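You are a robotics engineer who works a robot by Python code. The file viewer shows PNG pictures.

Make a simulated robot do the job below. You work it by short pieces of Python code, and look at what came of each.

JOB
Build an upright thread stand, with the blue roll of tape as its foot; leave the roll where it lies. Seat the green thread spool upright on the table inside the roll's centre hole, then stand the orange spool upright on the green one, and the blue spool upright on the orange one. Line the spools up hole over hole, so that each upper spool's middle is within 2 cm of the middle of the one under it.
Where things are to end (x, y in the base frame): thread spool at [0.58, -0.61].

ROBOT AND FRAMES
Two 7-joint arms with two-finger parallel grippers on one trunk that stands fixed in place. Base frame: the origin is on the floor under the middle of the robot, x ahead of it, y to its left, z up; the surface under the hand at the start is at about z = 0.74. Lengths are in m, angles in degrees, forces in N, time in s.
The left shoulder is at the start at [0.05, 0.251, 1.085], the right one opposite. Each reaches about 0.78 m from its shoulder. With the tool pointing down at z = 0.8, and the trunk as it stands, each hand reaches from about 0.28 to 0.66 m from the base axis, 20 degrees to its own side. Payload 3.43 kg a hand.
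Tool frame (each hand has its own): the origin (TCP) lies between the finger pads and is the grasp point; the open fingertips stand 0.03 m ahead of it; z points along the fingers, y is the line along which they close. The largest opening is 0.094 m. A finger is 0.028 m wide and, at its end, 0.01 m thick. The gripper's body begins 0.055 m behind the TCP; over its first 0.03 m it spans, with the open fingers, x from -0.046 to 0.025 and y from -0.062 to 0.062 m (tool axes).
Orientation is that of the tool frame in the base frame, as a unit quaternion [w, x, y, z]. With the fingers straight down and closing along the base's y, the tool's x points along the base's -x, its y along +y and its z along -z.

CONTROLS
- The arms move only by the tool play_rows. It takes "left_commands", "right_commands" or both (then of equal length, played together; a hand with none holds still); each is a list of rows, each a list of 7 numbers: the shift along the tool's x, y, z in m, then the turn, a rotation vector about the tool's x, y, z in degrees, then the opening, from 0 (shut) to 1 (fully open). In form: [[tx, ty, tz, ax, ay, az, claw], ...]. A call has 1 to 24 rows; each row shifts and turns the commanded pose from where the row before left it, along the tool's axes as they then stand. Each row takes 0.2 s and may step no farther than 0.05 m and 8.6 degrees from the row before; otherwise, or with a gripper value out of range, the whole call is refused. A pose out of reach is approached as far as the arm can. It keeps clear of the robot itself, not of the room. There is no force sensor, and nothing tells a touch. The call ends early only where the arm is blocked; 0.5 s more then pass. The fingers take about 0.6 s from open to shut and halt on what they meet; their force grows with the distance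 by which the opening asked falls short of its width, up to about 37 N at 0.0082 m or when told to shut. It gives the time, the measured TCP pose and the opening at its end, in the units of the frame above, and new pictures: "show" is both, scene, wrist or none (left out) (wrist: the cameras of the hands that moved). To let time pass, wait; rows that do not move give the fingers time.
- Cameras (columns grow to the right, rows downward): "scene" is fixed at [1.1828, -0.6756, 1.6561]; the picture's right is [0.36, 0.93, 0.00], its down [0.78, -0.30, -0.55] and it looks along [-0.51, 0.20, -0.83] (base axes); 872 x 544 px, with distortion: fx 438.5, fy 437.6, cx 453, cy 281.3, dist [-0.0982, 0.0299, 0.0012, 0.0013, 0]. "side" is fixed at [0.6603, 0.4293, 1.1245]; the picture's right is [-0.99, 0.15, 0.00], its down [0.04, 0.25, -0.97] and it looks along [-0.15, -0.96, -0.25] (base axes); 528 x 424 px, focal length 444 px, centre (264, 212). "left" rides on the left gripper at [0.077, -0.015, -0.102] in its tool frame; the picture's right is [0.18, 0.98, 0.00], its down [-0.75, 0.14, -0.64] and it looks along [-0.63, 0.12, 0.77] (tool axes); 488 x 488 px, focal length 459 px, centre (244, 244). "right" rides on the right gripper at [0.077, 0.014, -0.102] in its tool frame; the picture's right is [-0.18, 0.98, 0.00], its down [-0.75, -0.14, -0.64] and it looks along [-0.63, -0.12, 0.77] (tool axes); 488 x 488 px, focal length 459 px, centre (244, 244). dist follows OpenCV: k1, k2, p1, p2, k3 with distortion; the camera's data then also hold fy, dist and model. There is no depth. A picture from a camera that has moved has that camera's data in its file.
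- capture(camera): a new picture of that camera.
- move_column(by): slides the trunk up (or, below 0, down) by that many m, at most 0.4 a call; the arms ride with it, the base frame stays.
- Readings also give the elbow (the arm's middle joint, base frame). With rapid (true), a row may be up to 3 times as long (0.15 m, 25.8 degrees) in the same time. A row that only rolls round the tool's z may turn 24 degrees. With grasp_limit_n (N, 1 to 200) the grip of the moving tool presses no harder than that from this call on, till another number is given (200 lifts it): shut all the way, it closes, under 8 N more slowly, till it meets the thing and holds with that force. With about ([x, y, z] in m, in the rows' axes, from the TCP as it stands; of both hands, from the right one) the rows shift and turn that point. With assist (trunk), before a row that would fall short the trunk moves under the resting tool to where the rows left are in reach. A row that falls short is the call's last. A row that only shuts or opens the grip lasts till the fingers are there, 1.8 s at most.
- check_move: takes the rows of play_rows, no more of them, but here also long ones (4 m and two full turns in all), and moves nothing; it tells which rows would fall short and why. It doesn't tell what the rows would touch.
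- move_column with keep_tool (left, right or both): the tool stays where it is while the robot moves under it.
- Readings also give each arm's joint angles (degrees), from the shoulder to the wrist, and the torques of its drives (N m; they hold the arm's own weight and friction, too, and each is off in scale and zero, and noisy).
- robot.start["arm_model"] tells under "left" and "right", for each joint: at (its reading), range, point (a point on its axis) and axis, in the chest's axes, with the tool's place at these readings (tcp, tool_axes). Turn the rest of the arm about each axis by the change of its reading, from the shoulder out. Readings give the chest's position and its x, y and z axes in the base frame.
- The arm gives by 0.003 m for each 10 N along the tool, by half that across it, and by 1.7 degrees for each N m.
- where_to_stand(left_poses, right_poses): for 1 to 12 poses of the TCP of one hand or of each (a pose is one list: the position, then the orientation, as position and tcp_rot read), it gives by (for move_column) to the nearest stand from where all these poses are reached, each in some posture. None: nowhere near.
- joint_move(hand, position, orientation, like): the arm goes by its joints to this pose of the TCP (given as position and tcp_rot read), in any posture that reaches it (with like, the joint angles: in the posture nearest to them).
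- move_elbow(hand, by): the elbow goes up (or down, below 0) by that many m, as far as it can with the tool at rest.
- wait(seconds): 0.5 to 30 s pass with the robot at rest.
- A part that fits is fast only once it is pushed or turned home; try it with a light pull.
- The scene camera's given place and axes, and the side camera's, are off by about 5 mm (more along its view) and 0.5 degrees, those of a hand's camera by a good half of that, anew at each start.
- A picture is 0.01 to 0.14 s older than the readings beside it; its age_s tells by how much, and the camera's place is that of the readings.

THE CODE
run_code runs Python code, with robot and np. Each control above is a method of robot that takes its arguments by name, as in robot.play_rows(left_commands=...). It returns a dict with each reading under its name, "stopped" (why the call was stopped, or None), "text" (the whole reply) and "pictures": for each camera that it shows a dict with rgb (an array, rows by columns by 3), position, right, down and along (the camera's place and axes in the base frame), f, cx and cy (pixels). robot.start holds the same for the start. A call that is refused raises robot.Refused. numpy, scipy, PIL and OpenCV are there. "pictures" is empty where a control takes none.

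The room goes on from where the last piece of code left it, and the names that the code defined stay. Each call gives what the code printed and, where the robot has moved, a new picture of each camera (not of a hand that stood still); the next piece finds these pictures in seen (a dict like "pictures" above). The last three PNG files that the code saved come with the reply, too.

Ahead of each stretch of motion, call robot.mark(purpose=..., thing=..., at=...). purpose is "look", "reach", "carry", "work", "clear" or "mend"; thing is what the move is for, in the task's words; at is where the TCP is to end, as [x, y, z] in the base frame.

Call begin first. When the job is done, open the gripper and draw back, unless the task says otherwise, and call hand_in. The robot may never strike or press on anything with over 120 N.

Request:
begin()

```text
The code runs in /workdir/runs/start0.
t: 0.0
left_position: [0.3402, -0.0324, 1.0396]
left_tcp_rot: [0.001, 0.0, 1.0, -0.001]
left_width: 0.094
left_joint angles: [114.9, 4.4, -88.3, 93.3, -65.1, 92.0, -90.2]
left_joint torques: [16.34, 2.48, 5.01, -1.63, 0.08, 0.0, -0.04]
left_elbow: [0.3192, 0.2554, 1.2114]
right_position: [0.1602, -0.5833, 0.9677]
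right_tcp_rot: [-0.001, 0.0, 1.0, 0.0]
right_width: 0.0939
right_joint angles: [108.4, 13.9, 83.3, 113.0, 72.8, 85.0, 52.8]
right_joint torques: [6.64, -2.01, -7.49, -1.57, 0.03, 0.17, -0.11]
right_elbow: [0.3204, -0.3444, 1.1762]
trunk travel left (down, up): [-0.3, 0.132]
chest position: [-0.0002, -0.0003, 1.085]
chest axes: [[1.0, 0.0, 0.0], [0.0, 1.0, 0.0], [0.0, 0.0, 1.0]]
at 0 s; pictures: scene, right, left, side
```

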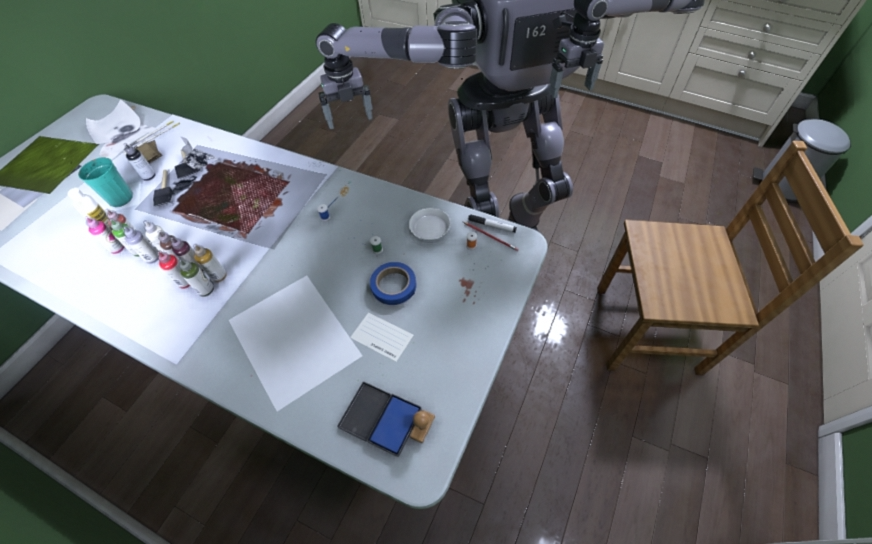

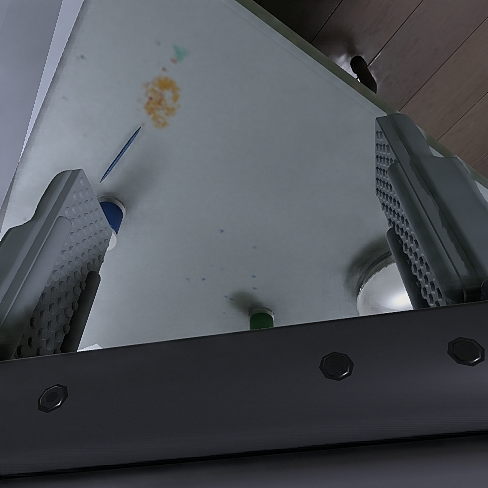

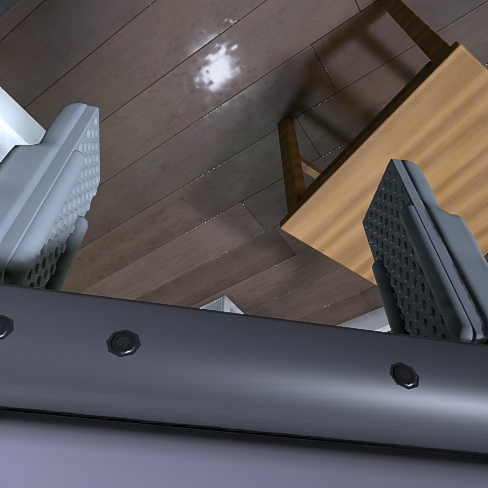

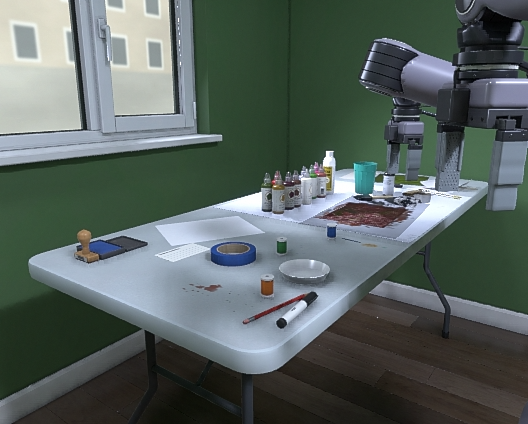

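```python
import cv2, json
from PIL import Image
S=robot.start
print(S.keys())
for k,p in S['pictures'].items():
    print(k,{a:(b if a!='rgb' else b.shape) for a,b in p.items()})
print(S['arm_model'])
def crop(p,box,s,name):
    im=Image.fromarray(p['rgb']).crop(box); im=im.resize((im.width*s,im.height*s),Image.BICUBIC); im.save(name)
crop(S['pictures']['scene'],(300,180,540,330),5,'a.png')
crop(S['pictures']['side'],(190,210,360,320),7,'b.png')
```

```text
dict_keys(['stopped', 'text', 't', 'left_position', 'left_tcp_rot', 'left_width', 'left_joint angles', 'left_joint torques', 'left_elbow', 'right_position', 'right_tcp_rot', 'right_width', 'right_joint angles', 'right_joint torques', 'right_elbow', 'trunk travel left (down, up)', 'chest position', 'chest axes', 'pictures', 'arm_model'])
scene {'position': array([ 1.1828, -0.6756,  1.6561]), 'right': array([0.3624, 0.932 , 0.    ]), 'down': array([ 0.7778, -0.3025, -0.5509]), 'along': array([-0.5134,  0.1997, -0.8346]), 'f': 438.5, 'cx': 453.0, 'cy': 281.3, 'fy': 437.6, 'dist': array([-0.0982,  0.0299,  0.0012,  0.0013,  0.    ]), 'model': 'radial', 'age_s': 0.118, 'rgb': (544, 872, 3)}
right {'position': array([ 0.0811, -0.5673,  1.0691]), 'right': array([ 0.1851,  0.9827, -0.0012]), 'down': array([ 0.7532, -0.1411,  0.6426]), 'along': array([ 0.6313, -0.1198, -0.7662]), 'f': 459.2, 'cx': 244.0, 'cy': 244.0, 'age_s': 0.11, 'rgb': (488, 488, 3)}
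left {'position': array([ 0.2631, -0.0482,  1.1417]), 'right': array([-1.858e-01,  9.826e-01, -4.000e-04]), 'down': array([0.753 , 0.1427, 0.6423]), 'along': array([ 0.6312,  0.1191, -0.7664]), 'f': 459.2, 'cx': 244.0, 'cy': 244.0, 'age_s': 0.091, 'rgb': (488, 488, 3)}
side {'position': array([0.6603, 0.4293, 1.1245]), 'right': array([-0.9881,  0.154 ,  0.    ]), 'down': array([ 0.0383,  0.2459, -0.9685]), 'along': array([-0.1491, -0.957 , -0.2489]), 'f': 444.2, 'cx': 264.0, 'cy': 212.0, 'age_s': 0.119, 'rgb': (424, 528, 3)}
{'left': {'at': [114.86, 4.42, -88.29, 93.3, -65.06, 91.96, -90.21], 'range': [[-66.0, 170.0], [-23.0, 147.0], [-147.0, 147.0], [2.0, 144.0], [-164.0, 164.0], [-115.0, 115.0], [-172.0, 172.0]], 'point': [[0.05, 0.1867, 0.0], [0.05, 0.2511, 0.0], [0.1308, 0.258, 0.0374], [0.3204, 0.2542, 0.1259], [0.339, 0.1624, 0.1376], [0.34, -0.0333, 0.1445], [0.34, -0.0333, 0.0895]], 'axis': [[0.0, -1.0, 0.0], [-0.4203, 0.0, 0.9074], [-0.9047, -0.0771, -0.4191], [0.4222, -0.0297, -0.906], [-0.0053, 0.9994, -0.0352], [1.0, 0.0053, 0.0003], [-0.0004, 0.001, 1.0]], 'slides': [False, False, False, False, False, False, False], 'tcp': [0.3401, -0.0335, -0.0455], 'tool_axes': [[-1.0, -0.0016, -0.0004], [-0.0016, 1.0, -0.001], [0.0004, -0.001, -1.0]]}, 'right': {'at': [108.38, 13.95, 83.33, 113.02, 72.76, 84.97, 52.78], 'range': [[-66.0, 170.0], [-23.0, 147.0], [-147.0, 147.0], [2.0, 144.0], [-164.0, 164.0], [-115.0, 115.0], [-172.0, 172.0]], 'point': [[0.05, -0.1867, 0.0], [0.05, -0.2511, 0.0], [0.1322, -0.2727, 0.0273], [0.3188, -0.3421, 0.0918], [0.2781, -0.4272, 0.0896], [0.1601, -0.5825, 0.0724], [0.1601, -0.5825, 0.0174]], 'axis': [[0.0, -1.0, 0.0], [0.3153, 0.0, -0.949], [0.921, -0.241, 0.306], [0.2866, -0.1128, -0.9514], [-0.6029, -0.793, -0.0876], [0.796, -0.6052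, 0.0], [0.0, 0.0, -1.0]], 'slides': [False, False, False, False, False, False, False], 'tcp': [0.1601, -0.5825, -0.1176], 'tool_axes': [[-1.0, 0.0005, 0.0], [0.0005, 1.0, 0.0], [0.0, 0.0, -1.0]]}}
at 0 s; pictures: a.png, b.png
```

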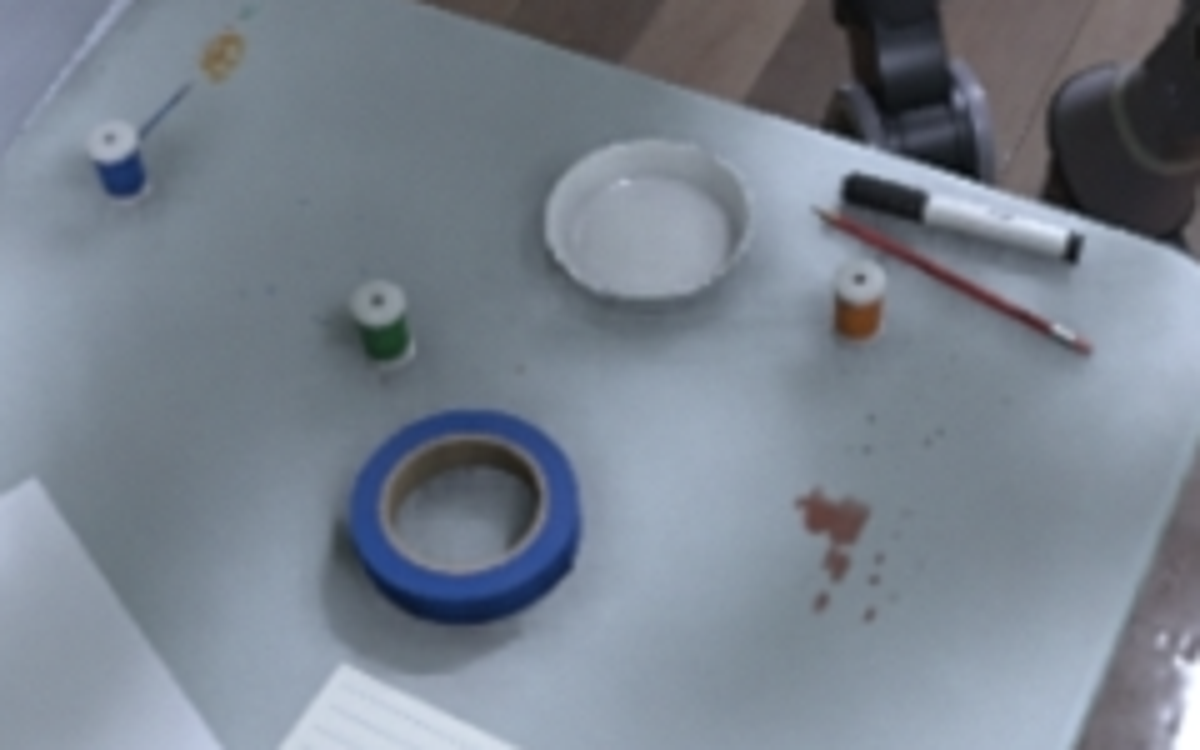

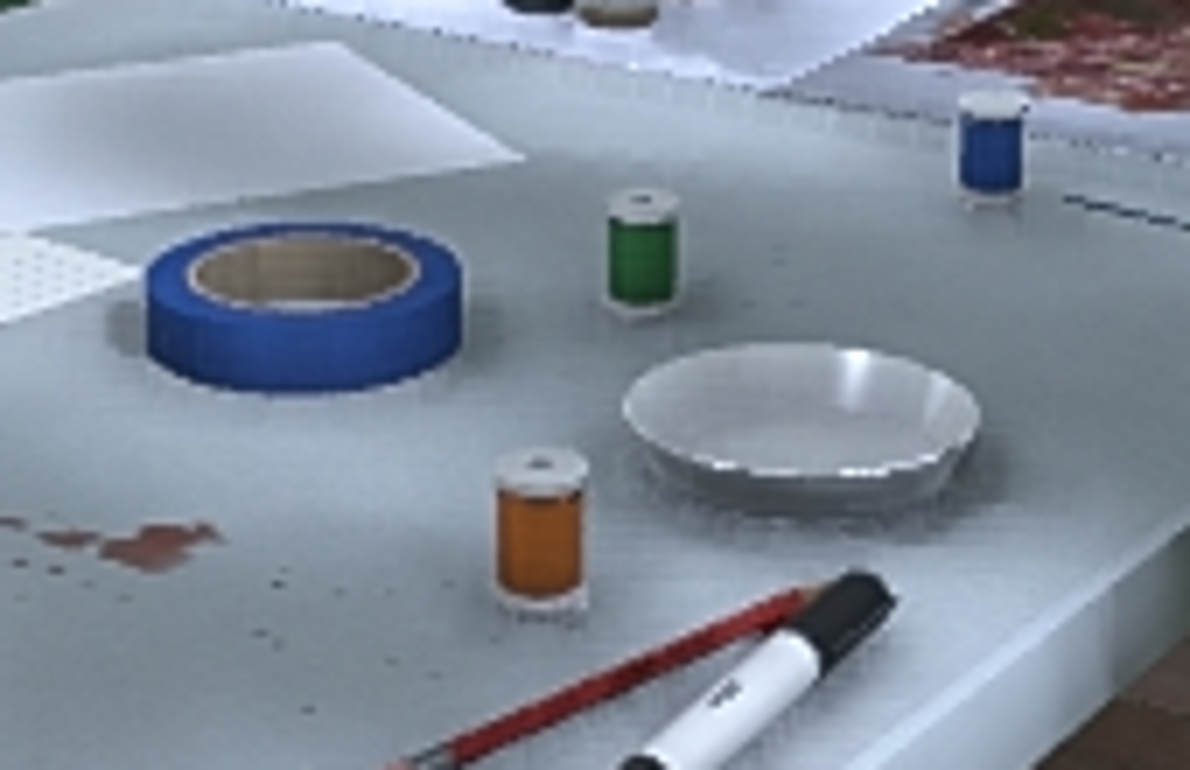

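```python
from scipy.spatial.transform import Rotation as Rot
def ray(p,u,v):
    if 'dist' in p:
        K=np.array([[p['f'],0,p['cx']],[0,p['fy'],p['cy']],[0,0,1]])
        x,y=cv2.undistortPoints(np.array([[[u,v]]],float),K,np.array(p['dist']))[0,0]
    else:
        x,y=(u-p['cx'])/p['f'],(v-p['cy'])/p['f']
    d=x*np.array(p['right'])+y*np.array(p['down'])+np.array(p['along'])
    return np.array(p['position']),d/np.linalg.norm(d)
def proj(p,X):
    X=np.atleast_2d(X)-np.array(p['position'])
    c=np.stack([X@p['right'],X@p['down'],X@p['along']],1)
    if 'dist' in p:
        K=np.array([[p['f'],0,p['cx']],[0,p['fy'],p['cy']],[0,0,1]])
        return cv2.projectPoints(c,np.zeros(3),np.zeros(3),K,np.array(p['dist']))[0][:,0]
    return np.stack([p['cx']+p['f']*c[:,0]/c[:,2],p['cy']+p['f']*c[:,1]/c[:,2]],1)
def tri(rs):
    A=np.zeros((3,3));b=np.zeros(3)
    for o,d in rs:
        M=np.eye(3)-np.outer(d,d);A+=M;b+=M@o
    X=np.linalg.solve(A,b)
    return X,[np.linalg.norm(np.cross(X-o,d)) for o,d in rs]
def onz(p,u,v,z):
    o,d=ray(p,u,v);return o+d*(z-o[2])/d[2]
sc=S['pictures']['scene'];sd=S['pictures']['side']
A=lambda x,y:(300+x/5,180+y/5)
B=lambda x,y:(190+x/7,210+y/7)
pts={'blue':((111,139),(994,101)),'green':((378,301),(643,201)),'orange':((860,279),(541,463)),'tape':((464,503),(304,270)),'dish':((648,218),(802,409)),'stain':((835,518),(155,545)),'paper':((37,479),(527,157)),'card':((343,664),(145,269))}
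for k,(a,b) in pts.items():
    X,e=tri([ray(sc,*A(*a)),ray(sd,*B(*b))]);print(k,X.round(4),np.round(e,4))
for k,l,r,X in [('tape',146,463,[.58,-.61,.76]),('tapein',190,418,[.58,-.61,.76]),('green',604,683,[.47,-.62,.76]),('orange',493,589,[.47,-.35,.76])]:
    d=(np.array(X)-sd['position'])@sd['along'];print(k,(r-l)/7/sd['f']*d)
```

```text
blue [ 0.2924 -0.7115  0.7841] [0.0009 0.0009]
green [ 0.4552 -0.6055  0.784 ] [0.0015 0.0015]
orange [ 0.5311 -0.3709  0.785 ] [0.0025 0.0025]
tape [ 0.5776 -0.599   0.7664] [0.0023 0.0023]
dish [ 0.435  -0.4529  0.7632] [0.0021 0.0021]
stain [ 0.6373 -0.4273  0.7429] [0.0024 0.0024]
paper [ 0.4673 -0.7971  0.7423] [0.0024 0.0024]
card [ 0.63   -0.6784  0.7428] [0.0018 0.0018]
tape 0.11186926125940694
tapein 0.08046117213610342
green 0.02853893115070432
orange 0.02670265532900238
at 0 s; pictures: none, as the robot has not moved
```

```python
def q2R(q): return Rot.from_quat([q[1],q[2],q[3],q[0]]).as_matrix()
def R2q(R):
    x,y,z,w=Rot.from_matrix(R).as_quat();return [w,x,y,z]
def ori(az,t):
    a,t=np.radians([az,t])
    x=np.array([np.cos(t)*np.cos(a),np.cos(t)*np.sin(a),np.sin(t)]);z=np.array([np.sin(t)*np.cos(a),np.sin(t)*np.sin(a),-np.cos(t)])
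    return np.stack([x,np.cross(z,x),z],1)
cmd={'p':np.array(S['right_position']),'R':q2R(S['right_tcp_rot']),'g':1.0}
def mkrows(poses,c=None):
    c=c or cmd;p,R=c['p'],c['R'];rows=[]
    for P,Q,g in poses:
        rows.append([*map(float,R.T@(P-p)),*map(float,np.degrees(Rot.from_matrix(R.T@Q).as_rotvec())),float(g)]);p,R=P,Q
    return rows
def play(poses,**kw):
    rows=mkrows(poses)
    r=robot.play_rows(right_commands=rows,**kw)
    cmd['p'],cmd['R'],cmd['g']=np.array(poses[-1][0]),poses[-1][1],poses[-1][2]
    print('stopped',r['stopped'],'t',r['t'],'pos',r['right_position'],'err',(np.array(r['right_position'])-cmd['p']).round(4),'roterr',np.degrees(Rot.from_matrix(cmd['R'].T@q2R(r['right_tcp_rot'])).as_rotvec()).round(2),'w',r['right_width'])
    print(' joints',r['right_joint angles'],'elbow',r['right_elbow'],'chest',r['chest position'],'tq',r['right_joint torques'])
    return r
def prof(n,ramp=0.3):
    t=(np.arange(n)+.5)/n; v=np.minimum(1,np.minimum(t,1-t)/ramp); v=np.sin(v*np.pi/2); return np.cumsum(v)/v.sum()
def bez(ctrl,s):
    c=[np.array(x,float) for x in ctrl]
    while len(c)>1: c=[a*(1-s)+b*s for a,b in zip(c,c[1:])]
    return c[0]
AZ,TILT=-38,40
RG=ori(AZ,TILT)
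FW=np.array([np.cos(np.radians(AZ)),np.sin(np.radians(AZ)),0]);LF=np.array([-FW[1],FW[0],0]);UP=np.array([0,0,1.])
green=np.array([0.456,-0.610,0.742]);orange=np.array([0.532,-0.377,0.742]);blue=np.array([0.293,-0.716,0.742]);tape=np.array([0.58,-0.607,0.742])
def tcp_for(base,hc=0.033,d=0.014): return base+UP*hc-(0.03-d)*RG[:,2]
hov=tcp_for(green)+UP*0.065
P1=[]
for s in prof(22,0.25):
    P1.append((bez([cmd['p'],cmd['p']*[1,1,0]*.4+hov*[1,1,0]*.6+UP*0.96,hov],s),ori(-180+(AZ+180)*s,TILT*s),1-0.3*s))
rows=mkrows(P1);print(np.abs(np.linalg.norm(np.array(rows)[:,3:6],axis=1)).max(),hov)
print(robot.check_move(right_commands=rows)['text'])
seq=[(hov,RG,.7)]+[(x,RG,.7) for x in [tcp_for(green),tcp_for(tape)+UP*.05,tcp_for(tape),tcp_for(orange)+UP*.06,tcp_for(orange),tcp_for(tape)+UP*.05,tcp_for(blue),tcp_for(tape)+UP*.12]]
print(robot.check_move(right_commands=mkrows(seq))['text'])
```

```text
8.183302287883615 [ 0.44789562 -0.60366817  0.85225671]
every row is in reach
right hand would fall short: row 5, 6 (row 5: the arm would meet the robot's body; short by 0.048 m and 0.0 degrees; another posture of the arm reaches the last pose; with assist the robot looks for a place from which the rows are in reach)
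at 0 s; pictures: scene, side
```

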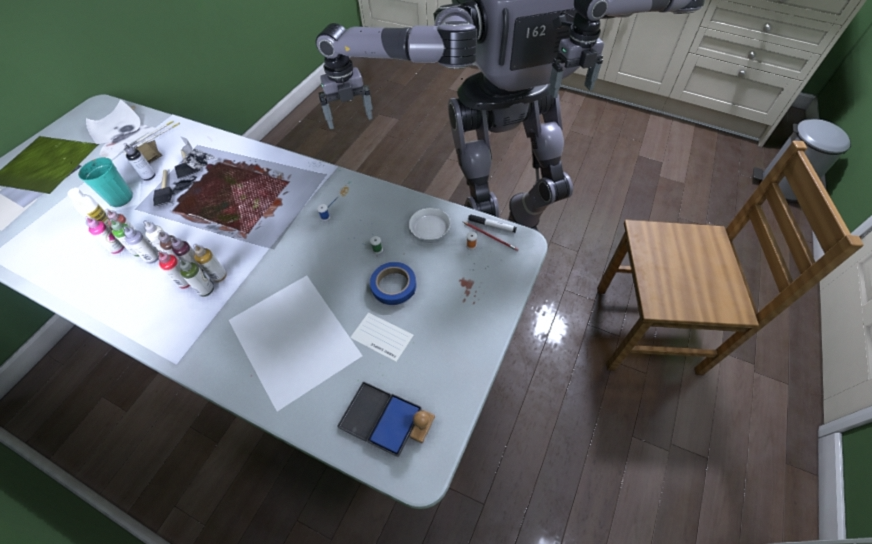

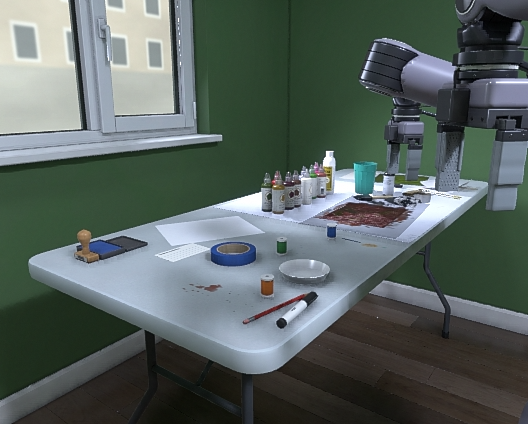

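```python
from scipy.optimize import least_squares
M=S['arm_model']['right'];CH=np.array(S['chest position'])
def fk(q,full=False):
    R=np.eye(3);t=np.zeros(3);pts=[]
    for i in range(7):
        p=np.array(M['point'][i]);a=np.array(M['axis'][i]);a=a/np.linalg.norm(a)
        pts.append(R@p+t+CH)
        Ri=Rot.from_rotvec(a*np.radians(q[i]-M['at'][i])).as_matrix()
        t=R@(p-Ri@p)+t;R=R@Ri
    P=R@np.array(M['tcp'])+t+CH;Q=R@np.array(M['tool_axes']).T
    return (P,Q,pts) if full else (P,Q)
lo,hi=np.array(M['range']).T
def ik(P,Q,q0,j3=None):
    def f(q):
        p,R=fk(q);e=[*(p-P)*1000,*np.degrees(Rot.from_matrix(Q.T@R).as_rotvec())*3,*(q-q0)*0.001]
        if j3 is not None:e.append(q[2]-j3)
        return e
    r=least_squares(f,np.clip(q0,lo+1,hi-1),bounds=(lo,hi));return r.x,np.linalg.norm(r.fun[:6])
for nm,P in [('hov',hov),('tape',tcp_for(tape)),('orange',tcp_for(orange)),('blue',tcp_for(blue))]:
    for j3 in [83,40,0,-40,-80]:
        q,e=ik(P,RG,np.array([50,35,j3,60,0,50,0.]),j3);print(nm,j3,q.round(0),round(e,2),fk(q,True)[2][3].round(3))
for az in [-25,-10,5]:
    Ro=ori(az,40)
    seq=[(hov,RG,.7),(tcp_for(green),RG,.7),(tcp_for(tape)+UP*.05,RG,.7),(tcp_for(orange)+UP*.06,Ro,.7),(tcp_for(orange),Ro,.7),(tcp_for(tape)+UP*.05,RG,.7),(tcp_for(blue),RG,.7),(tcp_for(tape)+UP*.12,RG,.7)]
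    print(az,robot.check_move(right_commands=mkrows(seq))['text'])
```

```text
hov 83 [ 67.  -6.  83.  97. 144.  72. -54.] 0.0 [ 0.325 -0.242  0.971]
hov 40 [ 38.   6.  51.  96. 164.  86. -22.] 7.11 [ 0.241 -0.3    0.861]
hov 0 [ -27.  102.    0.   97. -126.   40.   75.] 0.0 [ 0.097 -0.542  1.133]
hov -40 [  25.   88.  -40.   97. -130.   51.   63.] 0.0 [ 0.073 -0.548  1.071]
hov -80 [  64.   89.  -80.   97. -129.   51.   64.] 0.0 [ 0.075 -0.548  1.077]
tape 83 [ 66.   2.  83.  59. 134.  49. -32.] 0.0 [ 0.322 -0.283  0.968]
tape 40 [ 45.  14.  40.  59. 164.  62.  -5.] 0.29 [ 0.261 -0.336  0.893]
tape 0 [  36.   37.   -1.   59. -164.   62.   23.] 0.85 [ 0.204 -0.431  0.903]
tape -40 [  45.   54.  -40.   59. -143.   54.   43.] 0.0 [ 0.192 -0.483  0.963]
tape -80 [  65.   60.  -80.   59. -128.   44.   55.] 0.0 [ 0.201 -0.5    1.017]
orange 83 [ 33. -23.  39.  97. 145.  72.  -4.] 18.03 [ 0.216 -0.147  0.86 ]
orange 40 [ 29. -23.  33.  99. 143.  71.   2.] 2.56 [ 0.199 -0.145  0.85 ]
orange 0 [  25.   38.  -23.  100. -164.   86.   59.] 19.89 [ 0.168 -0.427  0.875]
orange -40 [  33.   44.  -41.   99. -164.   85.   72.] 0.94 [ 0.185 -0.45   0.908]
orange -80 [  61.   54.  -80.   99. -150.   77.   92.] 0.0 [ 0.216 -0.482  0.995]
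blue 83 [ 49.  17.  93.  92. 164.  84. -67.] 5.52 [ 0.261 -0.357  0.903]
blue 40 [ 42.  16.  84.  91. 164.  85. -55.] 23.07 [ 0.24  -0.355  0.88 ]
blue 0 [-47. 125. -44.  91. -52. -27.  31.] 13.32 [ 0.175 -0.504  1.182]
blue -40 [-48. 126. -47.  92. -58. -30.  39.] 2.1 [ 0.181 -0.499  1.187]
blue -80 [  27.  107.  -80.   92. -152.    9.   95.] 0.0 [ 0.021 -0.541  1.148]
-25 right hand would fall short: row 4, 5 (row 4: the arm would meet the robot's body; short by 0.023 m and 1.0 degrees; another posture of the arm reaches the last pose; with assist the robot looks for a place from which the rows are in reach)
-10 every row is in reach
5 every row is in reach
at 0 s; pictures: scene, side
```

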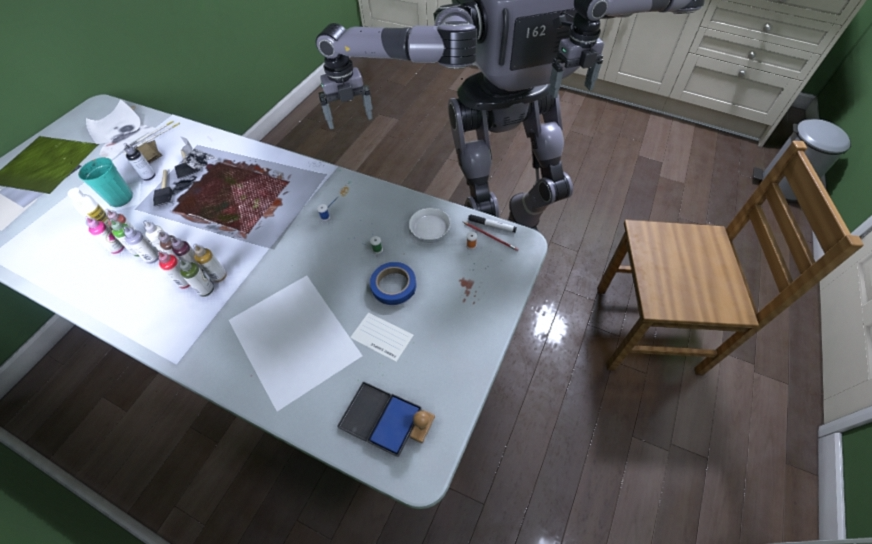

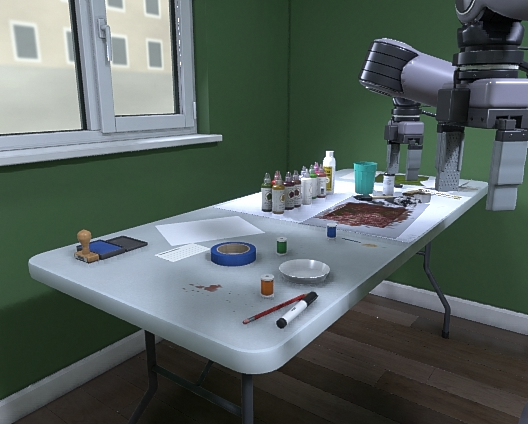

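```python
robot.mark(purpose='reach',thing='green thread spool',at=[float(x) for x in tcp_for(green)])
r=play(P1)
```

```text
stopped None t 4.9 pos [0.4478, -0.6035, 0.8528] err [-0.0001  0.0002  0.0005] roterr [ 0.01 -0.03  0.03] w 0.066
 joints [87.2, -4.1, 104.6, 96.5, 133.6, 57.1, -71.7] elbow [0.3457, -0.2487, 1.0682] chest [0.0001, -0.0002, 1.0901] tq [11.15, -0.01, -8.86, 1.08, 0.56, -0.1, -0.05]
at 5 s; pictures: scene, right, side
```

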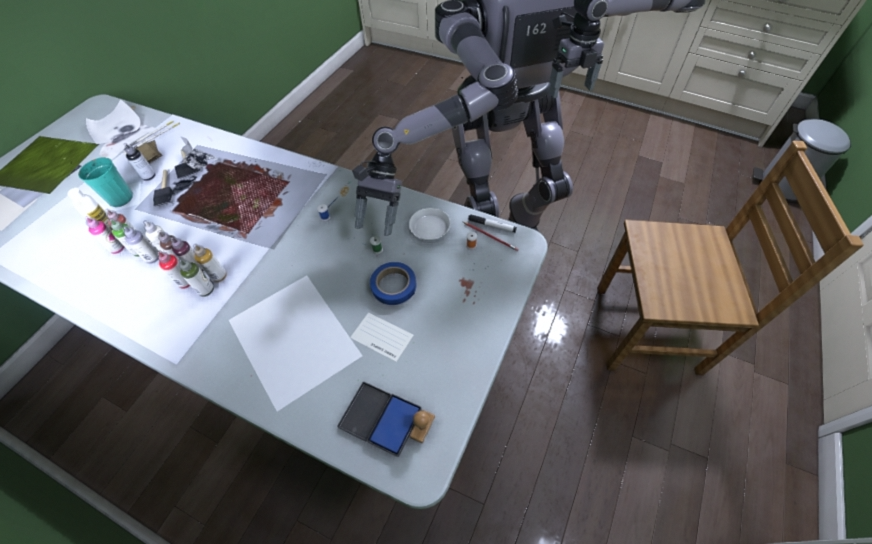

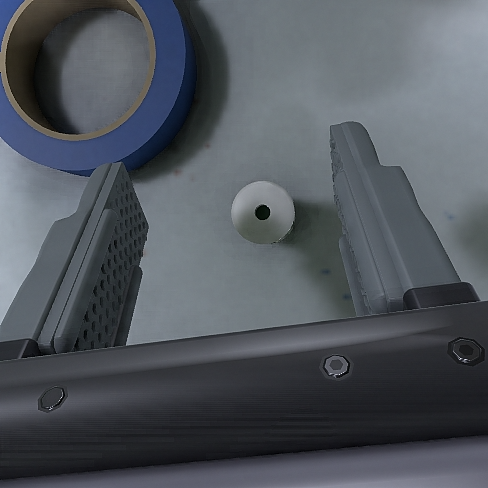

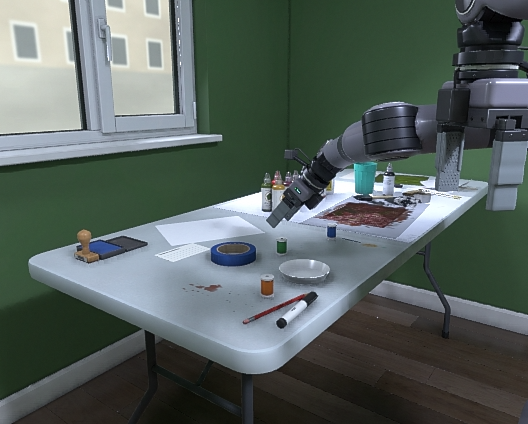

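```python
w1=seen['right'];sc1=seen['scene'];sd1=seen['side'];r1=r
print({a:b for a,b in w1.items() if a!='rgb'})
def hole(p,u,v,rad=12):
    g=p['rgb'].astype(float).mean(2);u,v=int(u),int(v)
    s=g[v-rad:v+rad+1,u-rad:u+rad+1];th=(np.percentile(s,90)+s.min())/2
    m=s<th;ys,xs=np.nonzero(m);return xs.mean()+u-rad+.5,ys.mean()+v-rad+.5,np.sqrt(m.sum()/np.pi)
h=hole(w1,262,212);print(h)
for z in [0.78,0.784,0.788]:print(onz(w1,h[0],h[1],z).round(4))
print(tri([ray(w1,*h[:2]),ray(sd,*B(643,201))]),tri([ray(w1,*h[:2]),ray(sc,*A(378,301))]))
def draw(p,segs,box,s,name):
    im=Image.fromarray(p['rgb']).crop(box); im=np.array(im.resize((im.width*s,im.height*s),Image.BICUBIC))
    for X,c in segs:
        uv=(proj(p,X)-np.array(box[:2]))*s
        cv2.polylines(im,[np.round(uv*16-8).astype(np.int32)],False,c,1,cv2.LINE_AA,4)
    Image.fromarray(im).save(name)
def circ(c,rad,n=60):
    a=np.linspace(0,2*np.pi,n);return np.array(c)+np.stack([np.cos(a),np.sin(a),0*a],1)*rad
def fingers(r):
    P=np.array(r['right_position']);R=q2R(r['right_tcp_rot']);w=r['right_width']/2
    return [(P+np.array([[-.014,s*w,-.02],[-.014,s*w,.03],[.014,s*w,.03],[.014,s*w,-.02]])@R.T,(255,255,0)) for s in(-1,1)]
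g=onz(w1,h[0],h[1],0.784)
draw(w1,fingers(r)+[(circ(g,.014),(255,0,0)),(circ(tape+UP*.024,.038),(255,0,0)),(circ(tape+UP*.024,.056),(255,0,0)),(circ(tape,.038),(0,255,0))],(0,0,488,360),3,'a.png')
draw(sd1,fingers(r)+[(circ(g,.014),(255,0,0)),(circ(g-UP*.042,.014),(255,0,0))],(200,140,350,280),7,'b.png')
draw(sc1,fingers(r)+[(circ(g,.014),(255,0,0)),(circ(g-UP*.042,.014),(255,0,0))],(320,170,450,310),7,'c.png')
```

```text
{'position': array([ 0.4326, -0.6108,  0.9813]), 'right': array([-0.7166, -0.6872, -0.1193]), 'down': array([-0.6928,  0.7211,  0.0085]), 'along': array([ 0.0802,  0.0888, -0.9928]), 'f': 459.2, 'cx': 244.0, 'cy': 244.0, 'age_s': 0.092}
(np.float64(262.5864864864865), np.float64(212.57567567567568), np.float64(7.673807981960539))
[ 0.4525 -0.6085  0.78  ]
[ 0.4521 -0.6085  0.784 ]
[ 0.4517 -0.6085  0.788 ]
(array([ 0.45277795, -0.60864922,  0.78379367]), [np.float64(0.0006819548221176765), np.float64(0.0006819548221176983)]) (array([ 0.45273873, -0.60673951,  0.77873206]), [np.float64(0.0017032971776299597), np.float64(0.0017032971776298745)])
at 5 s; pictures: a.png, b.png, c.png
```

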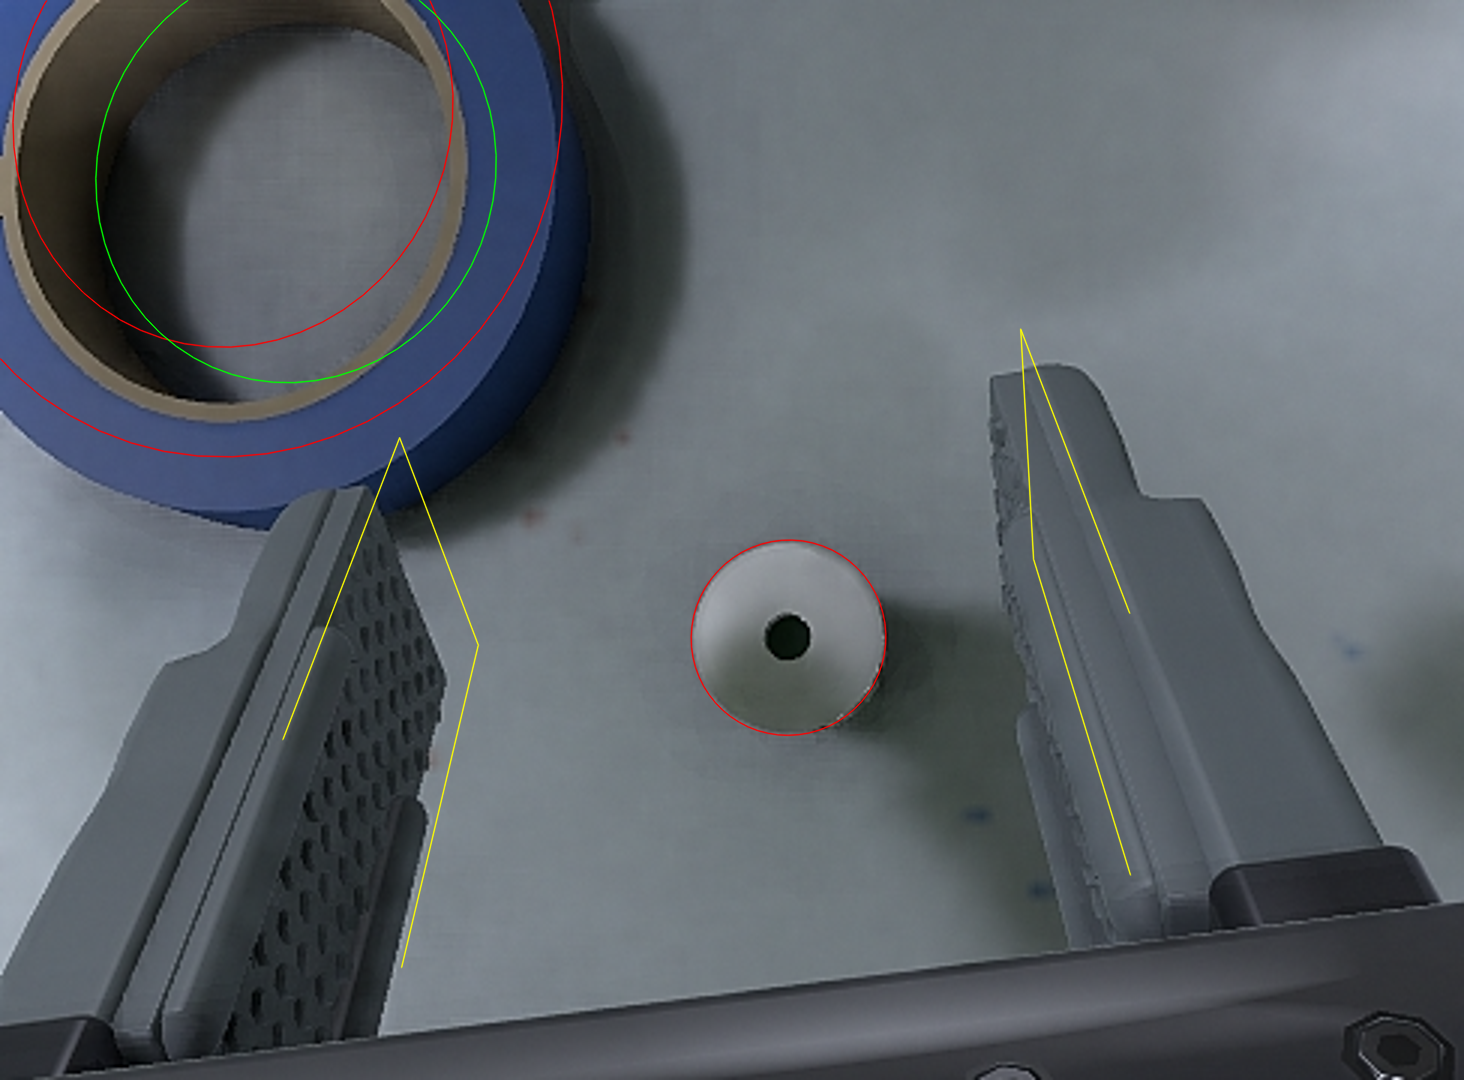

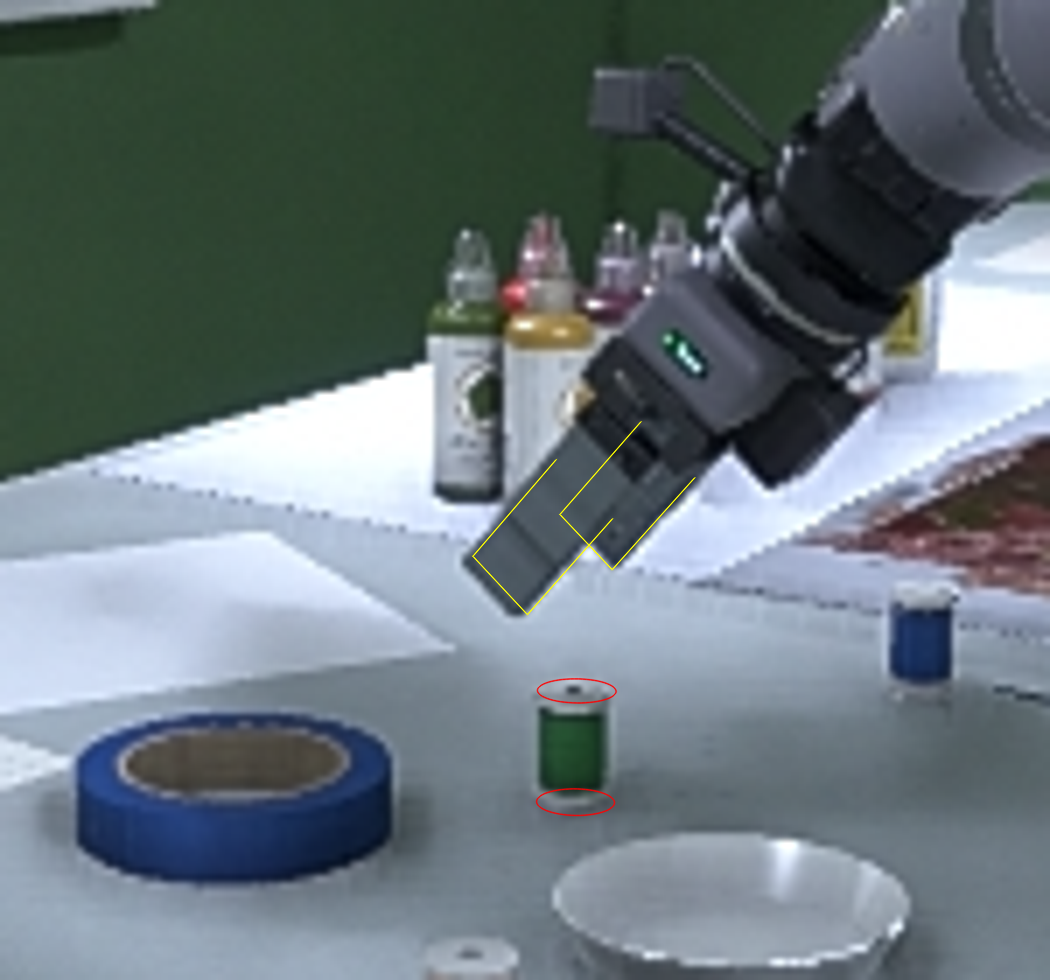

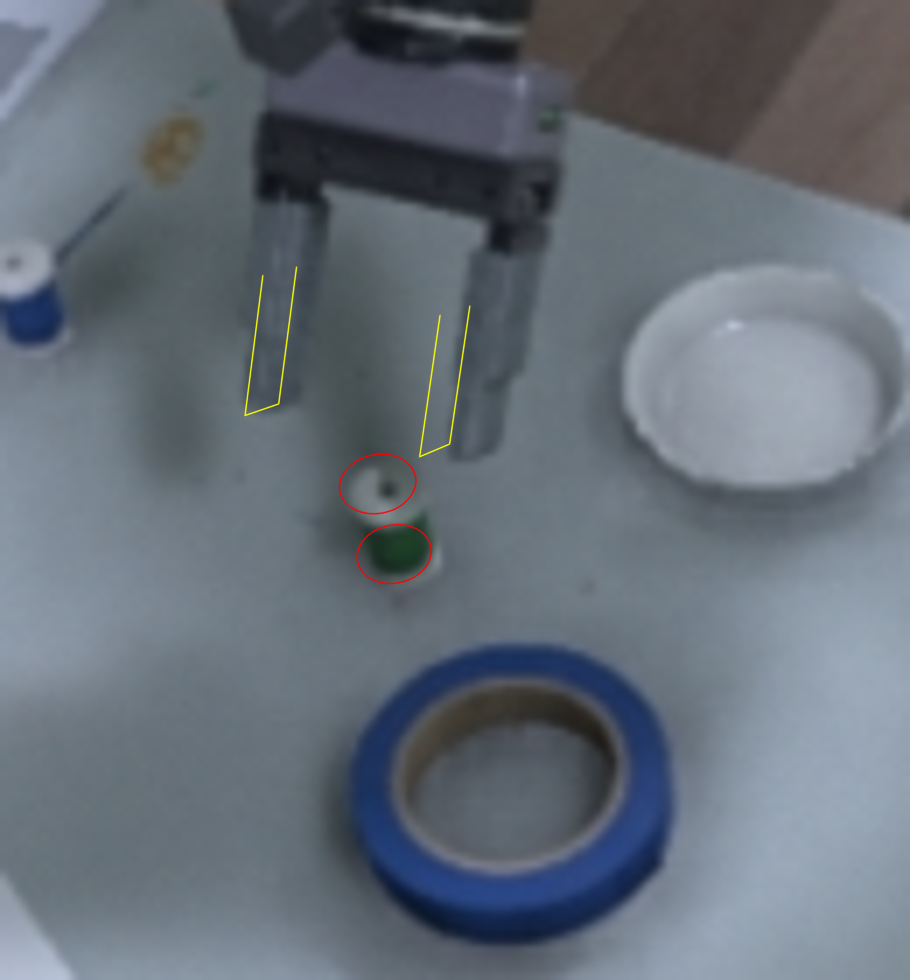

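```python
def cor(p):
    q=dict(p);q['position']=np.array(p['position'])+0.0033*np.array(p['right'])-0.0043*np.array(p['down']);return q
ZT=0.742
g=onz(cor(w1),h[0],h[1],0.784);green=np.array([g[0],g[1],ZT]);print(green)
def line(P,n,g=None,R=None,via=None,ramp=0.4):
    g=cmd['g'] if g is None else g;R=cmd['R'] if R is None else R
    rv=Rot.from_matrix(cmd['R'].T@R).as_rotvec()
    return [(bez([cmd['p']]+(via or [])+[P],s),cmd['R']@Rot.from_rotvec(rv*s).as_matrix(),cmd['g']+(g-cmd['g'])*s) for s in prof(n,ramp)]
Pg=tcp_for(green);print(Pg)
robot.mark(purpose='reach',thing='green thread spool',at=[float(x) for x in Pg])
r=play(line(Pg,6,g=0.48,via=[Pg+UP*0.035]))
```

```text
[ 0.45266146 -0.61387318  0.742     ]
[ 0.44455708 -0.60754135  0.78725671]
stopped None t 7.0 pos [0.4444, -0.6073, 0.787] err [-0.0002  0.0002 -0.0003] roterr [ 0.03 -0.07 -0.  ] w 0.05
 joints [78.8, -1.9, 108.4, 90.8, 142.6, 53.7, -74.1] elbow [0.3424, -0.2629, 1.0269] chest [0.0001, -0.0003, 1.0901] tq [10.65, 0.62, -8.64, 1.64, 0.54, 0.01, -0.03]
at 7 s; pictures: scene, right, side
```

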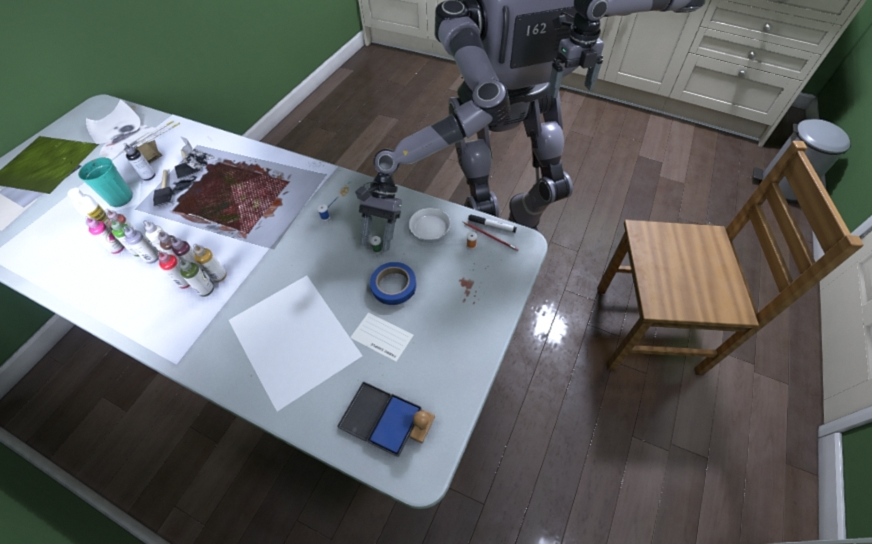

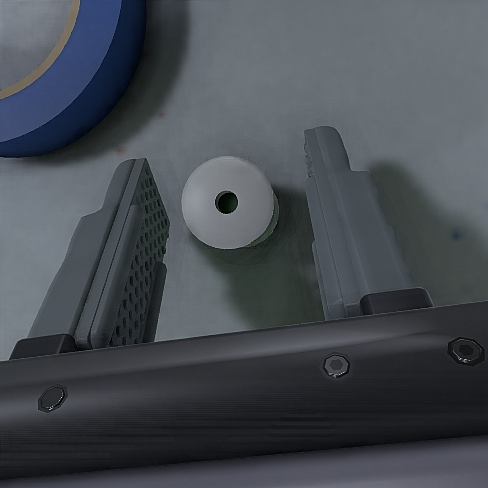

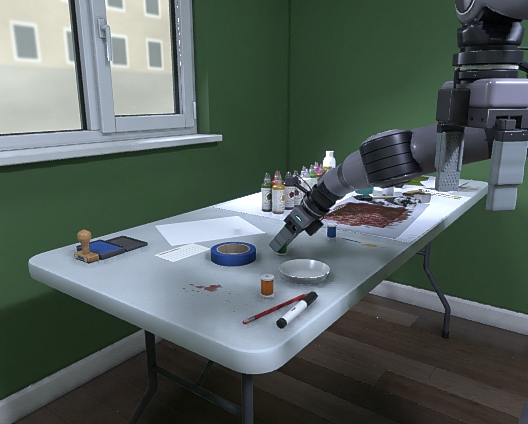

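```python
w2=seen['right'];sd2=seen['side'];r2=r
def edgefit(p,c,rad,z,sign,span=6,arc=None,chan=None,it=3):
    """fit a horizontal circle at height z to the edge; sign=+1: brighter outside"""
    from scipy.ndimage import map_coordinates,gaussian_filter
    im=p['rgb'].astype(float); g=gaussian_filter(im.mean(2) if chan is None else im@np.array(chan),0.8)
    c=np.array([c[0],c[1],z])
    for k in range(it):
        P=[];UV=[]
        for a in np.linspace(0,2*np.pi,120,endpoint=False):
            e=np.array([np.cos(a),np.sin(a),0]);u0=proj(p,c+rad*e)[0];u1=proj(p,c+(rad+.001)*e)[0];n=(u1-u0)/np.linalg.norm(u1-u0)
            if arc is not None and not arc(u0,n):continue
            ts=np.arange(-span,span+.01,.2);uv=u0+ts[:,None]*n
            if uv.min()<2 or uv[:,0].max()>g.shape[1]-2 or uv[:,1].max()>g.shape[0]-2:continue
            v=map_coordinates(g,[uv[:,1]-.5,uv[:,0]-.5],order=3,prefilter=False);d=np.gradient(v)*sign;i=d.argmax()
            if 0<i<len(ts)-1:P.append(onz(p,*uv[i],z)[:2]);UV.append(uv[i])
        P=np.array(P)
        s=least_squares(lambda x:(np.linalg.norm(P-x[:2],axis=1)-x[2])*1000,[c[0],c[1],rad],loss='cauchy',f_scale=0.2)
        c[:2]=s.x[:2];rad=s.x[2]
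    return c,rad,np.median(np.abs(s.fun)),len(P)
for z in [0.778,0.780,0.782,0.784]:
    a=edgefit(cor(w1),green,.0138,z,-1);b=edgefit(cor(w2),green,.0138,z,-1);print(z,a[0].round(4),round(a[1],5),round(a[2],2),b[0].round(4),round(b[1],5),round(b[2],2))
for z in [0.762,0.766,0.770]:
    a=edgefit(cor(w1),[.575,-.606],.041,z,1,chan=[-1,0,1],span=10);b=edgefit(cor(w2),a[0],a[1],z,1,chan=[-1,0,1],span=12,it=1);print(z,a,b)
draw(cor(w2),fingers(r)+[(circ(green+UP*.042,.014),(255,0,0)),(circ(green,.014),(0,255,0))],(0,0,488,360),3,'a.png')
draw(sd2,fingers(r)+[(circ(green+UP*.042,.014),(255,0,0)),(circ(green,.014),(255,0,0))],(200,180,350,300),8,'b.png')
```

```text
0.778 [ 0.453  -0.6136  0.778 ] 0.0141 0.16 [ 0.4543 -0.6135  0.778 ] 0.01402 0.06
0.78 [ 0.4529 -0.6136  0.78  ] 0.01395 0.16 [ 0.454  -0.6136  0.78  ] 0.01381 0.06
0.782 [ 0.4527 -0.6136  0.782 ] 0.01382 0.17 [ 0.4536 -0.6137  0.782 ] 0.01361 0.06
0.784 [ 0.4525 -0.6137  0.784 ] 0.01368 0.15 [ 0.4533 -0.6138  0.784 ] 0.0134 0.06
0.762 (array([ 0.57611067, -0.60499588,  0.762     ]), np.float64(0.041054923400735764), np.float64(0.006118486051271549), 64) (array([ 0.57696147, -0.6046997 ,  0.762     ]), np.float64(0.04089101298866017), np.float64(0.0161418751906256), 22)
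0.766 (array([ 0.57349891, -0.60520153,  0.766     ]), np.float64(0.04030453064434058), np.float64(0.0060465815377025445), 64) (array([ 0.57304146, -0.60512951,  0.766     ]), np.float64(0.03971257046175217), np.float64(0.017539939133521393), 20)
0.77 (array([ 0.57088068, -0.60540121,  0.77      ]), np.float64(0.03954977147099923), np.float64(0.008286808258983758), 65) (array([ 0.5693076 , -0.60555167,  0.77      ]), np.float64(0.03873681660789456), np.float64(0.013599849024423238), 20)
at 7 s; pictures: a.png, b.png
```

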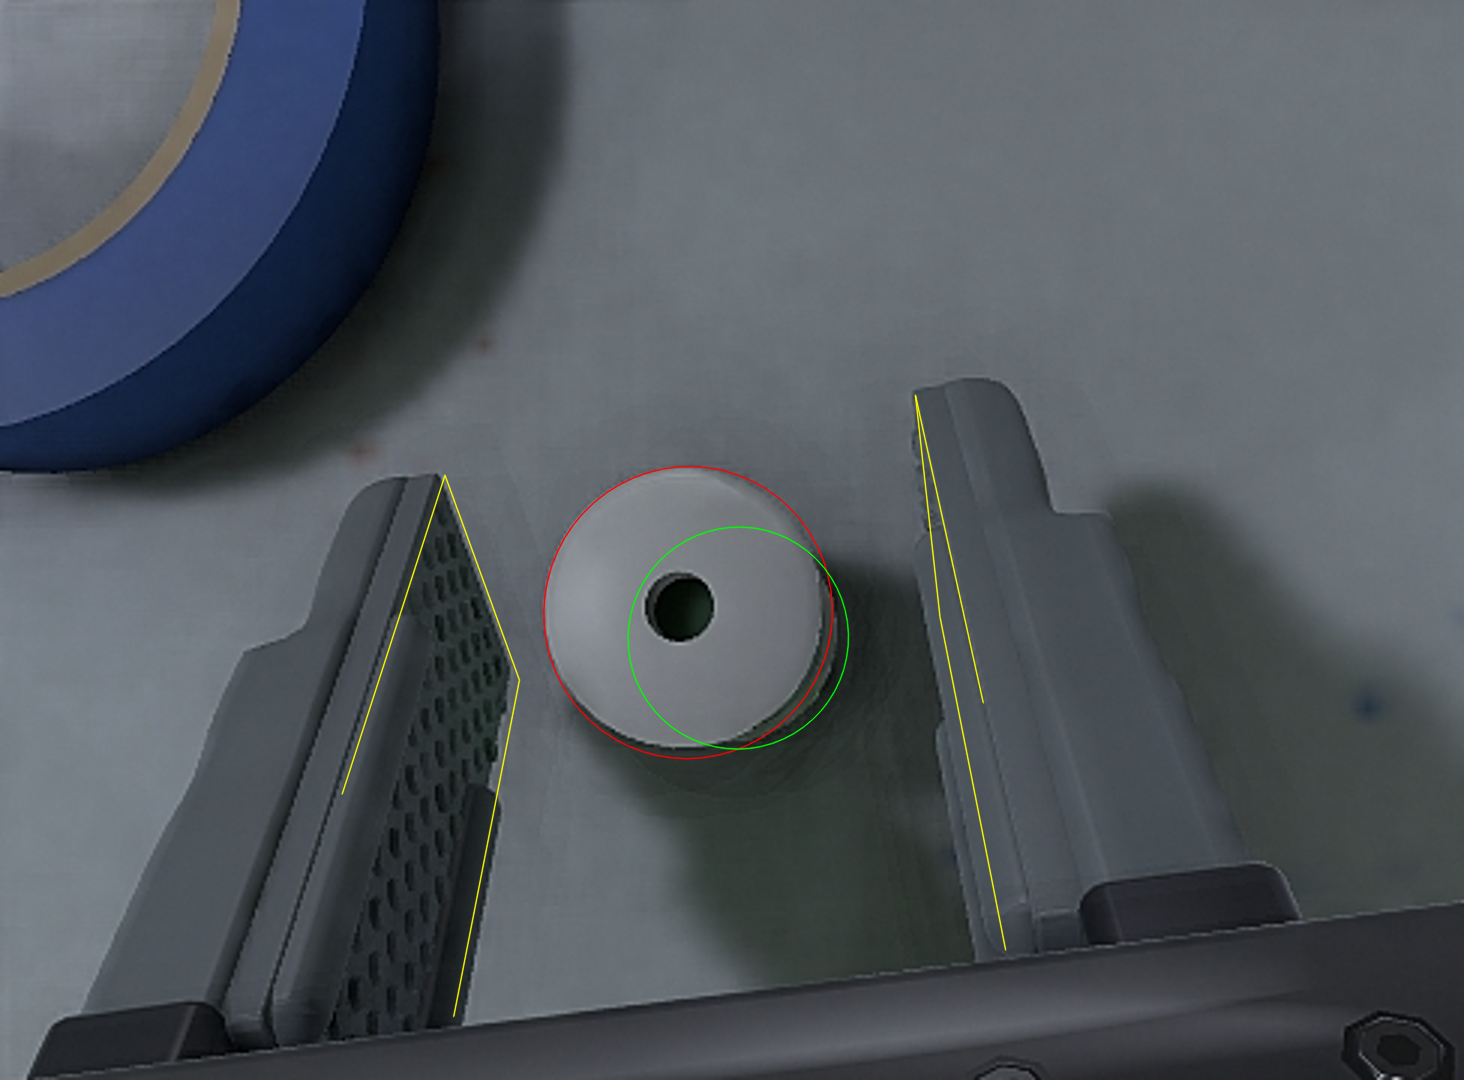

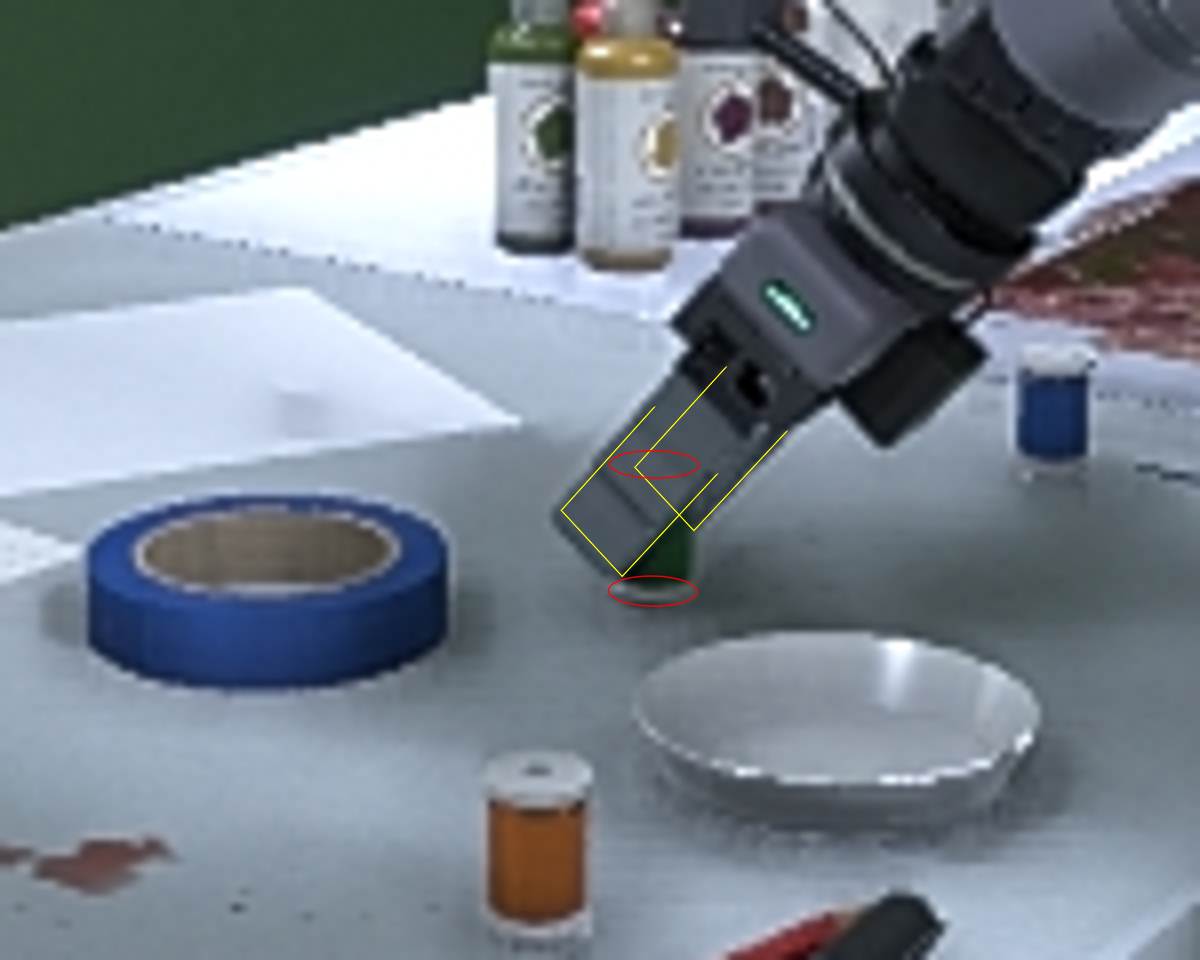

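```python
r=play([(cmd['p'],cmd['R'],0.0)],grasp_limit_n=12)
```

```text
stopped None t 9.2 pos [0.4444, -0.6073, 0.7872] err [-0.0002  0.0002 -0.0001] roterr [ 0.03 -0.07 -0.  ] w 0.0271
 joints [78.9, -1.9, 108.3, 90.9, 142.6, 53.8, -74.1] elbow [0.3424, -0.2629, 1.0269] chest [0.0001, -0.0003, 1.0901] tq [10.5, 1.05, -8.45, 1.56, 0.57, -0.03, -0.09]
at 9 s; pictures: scene, right, side
```

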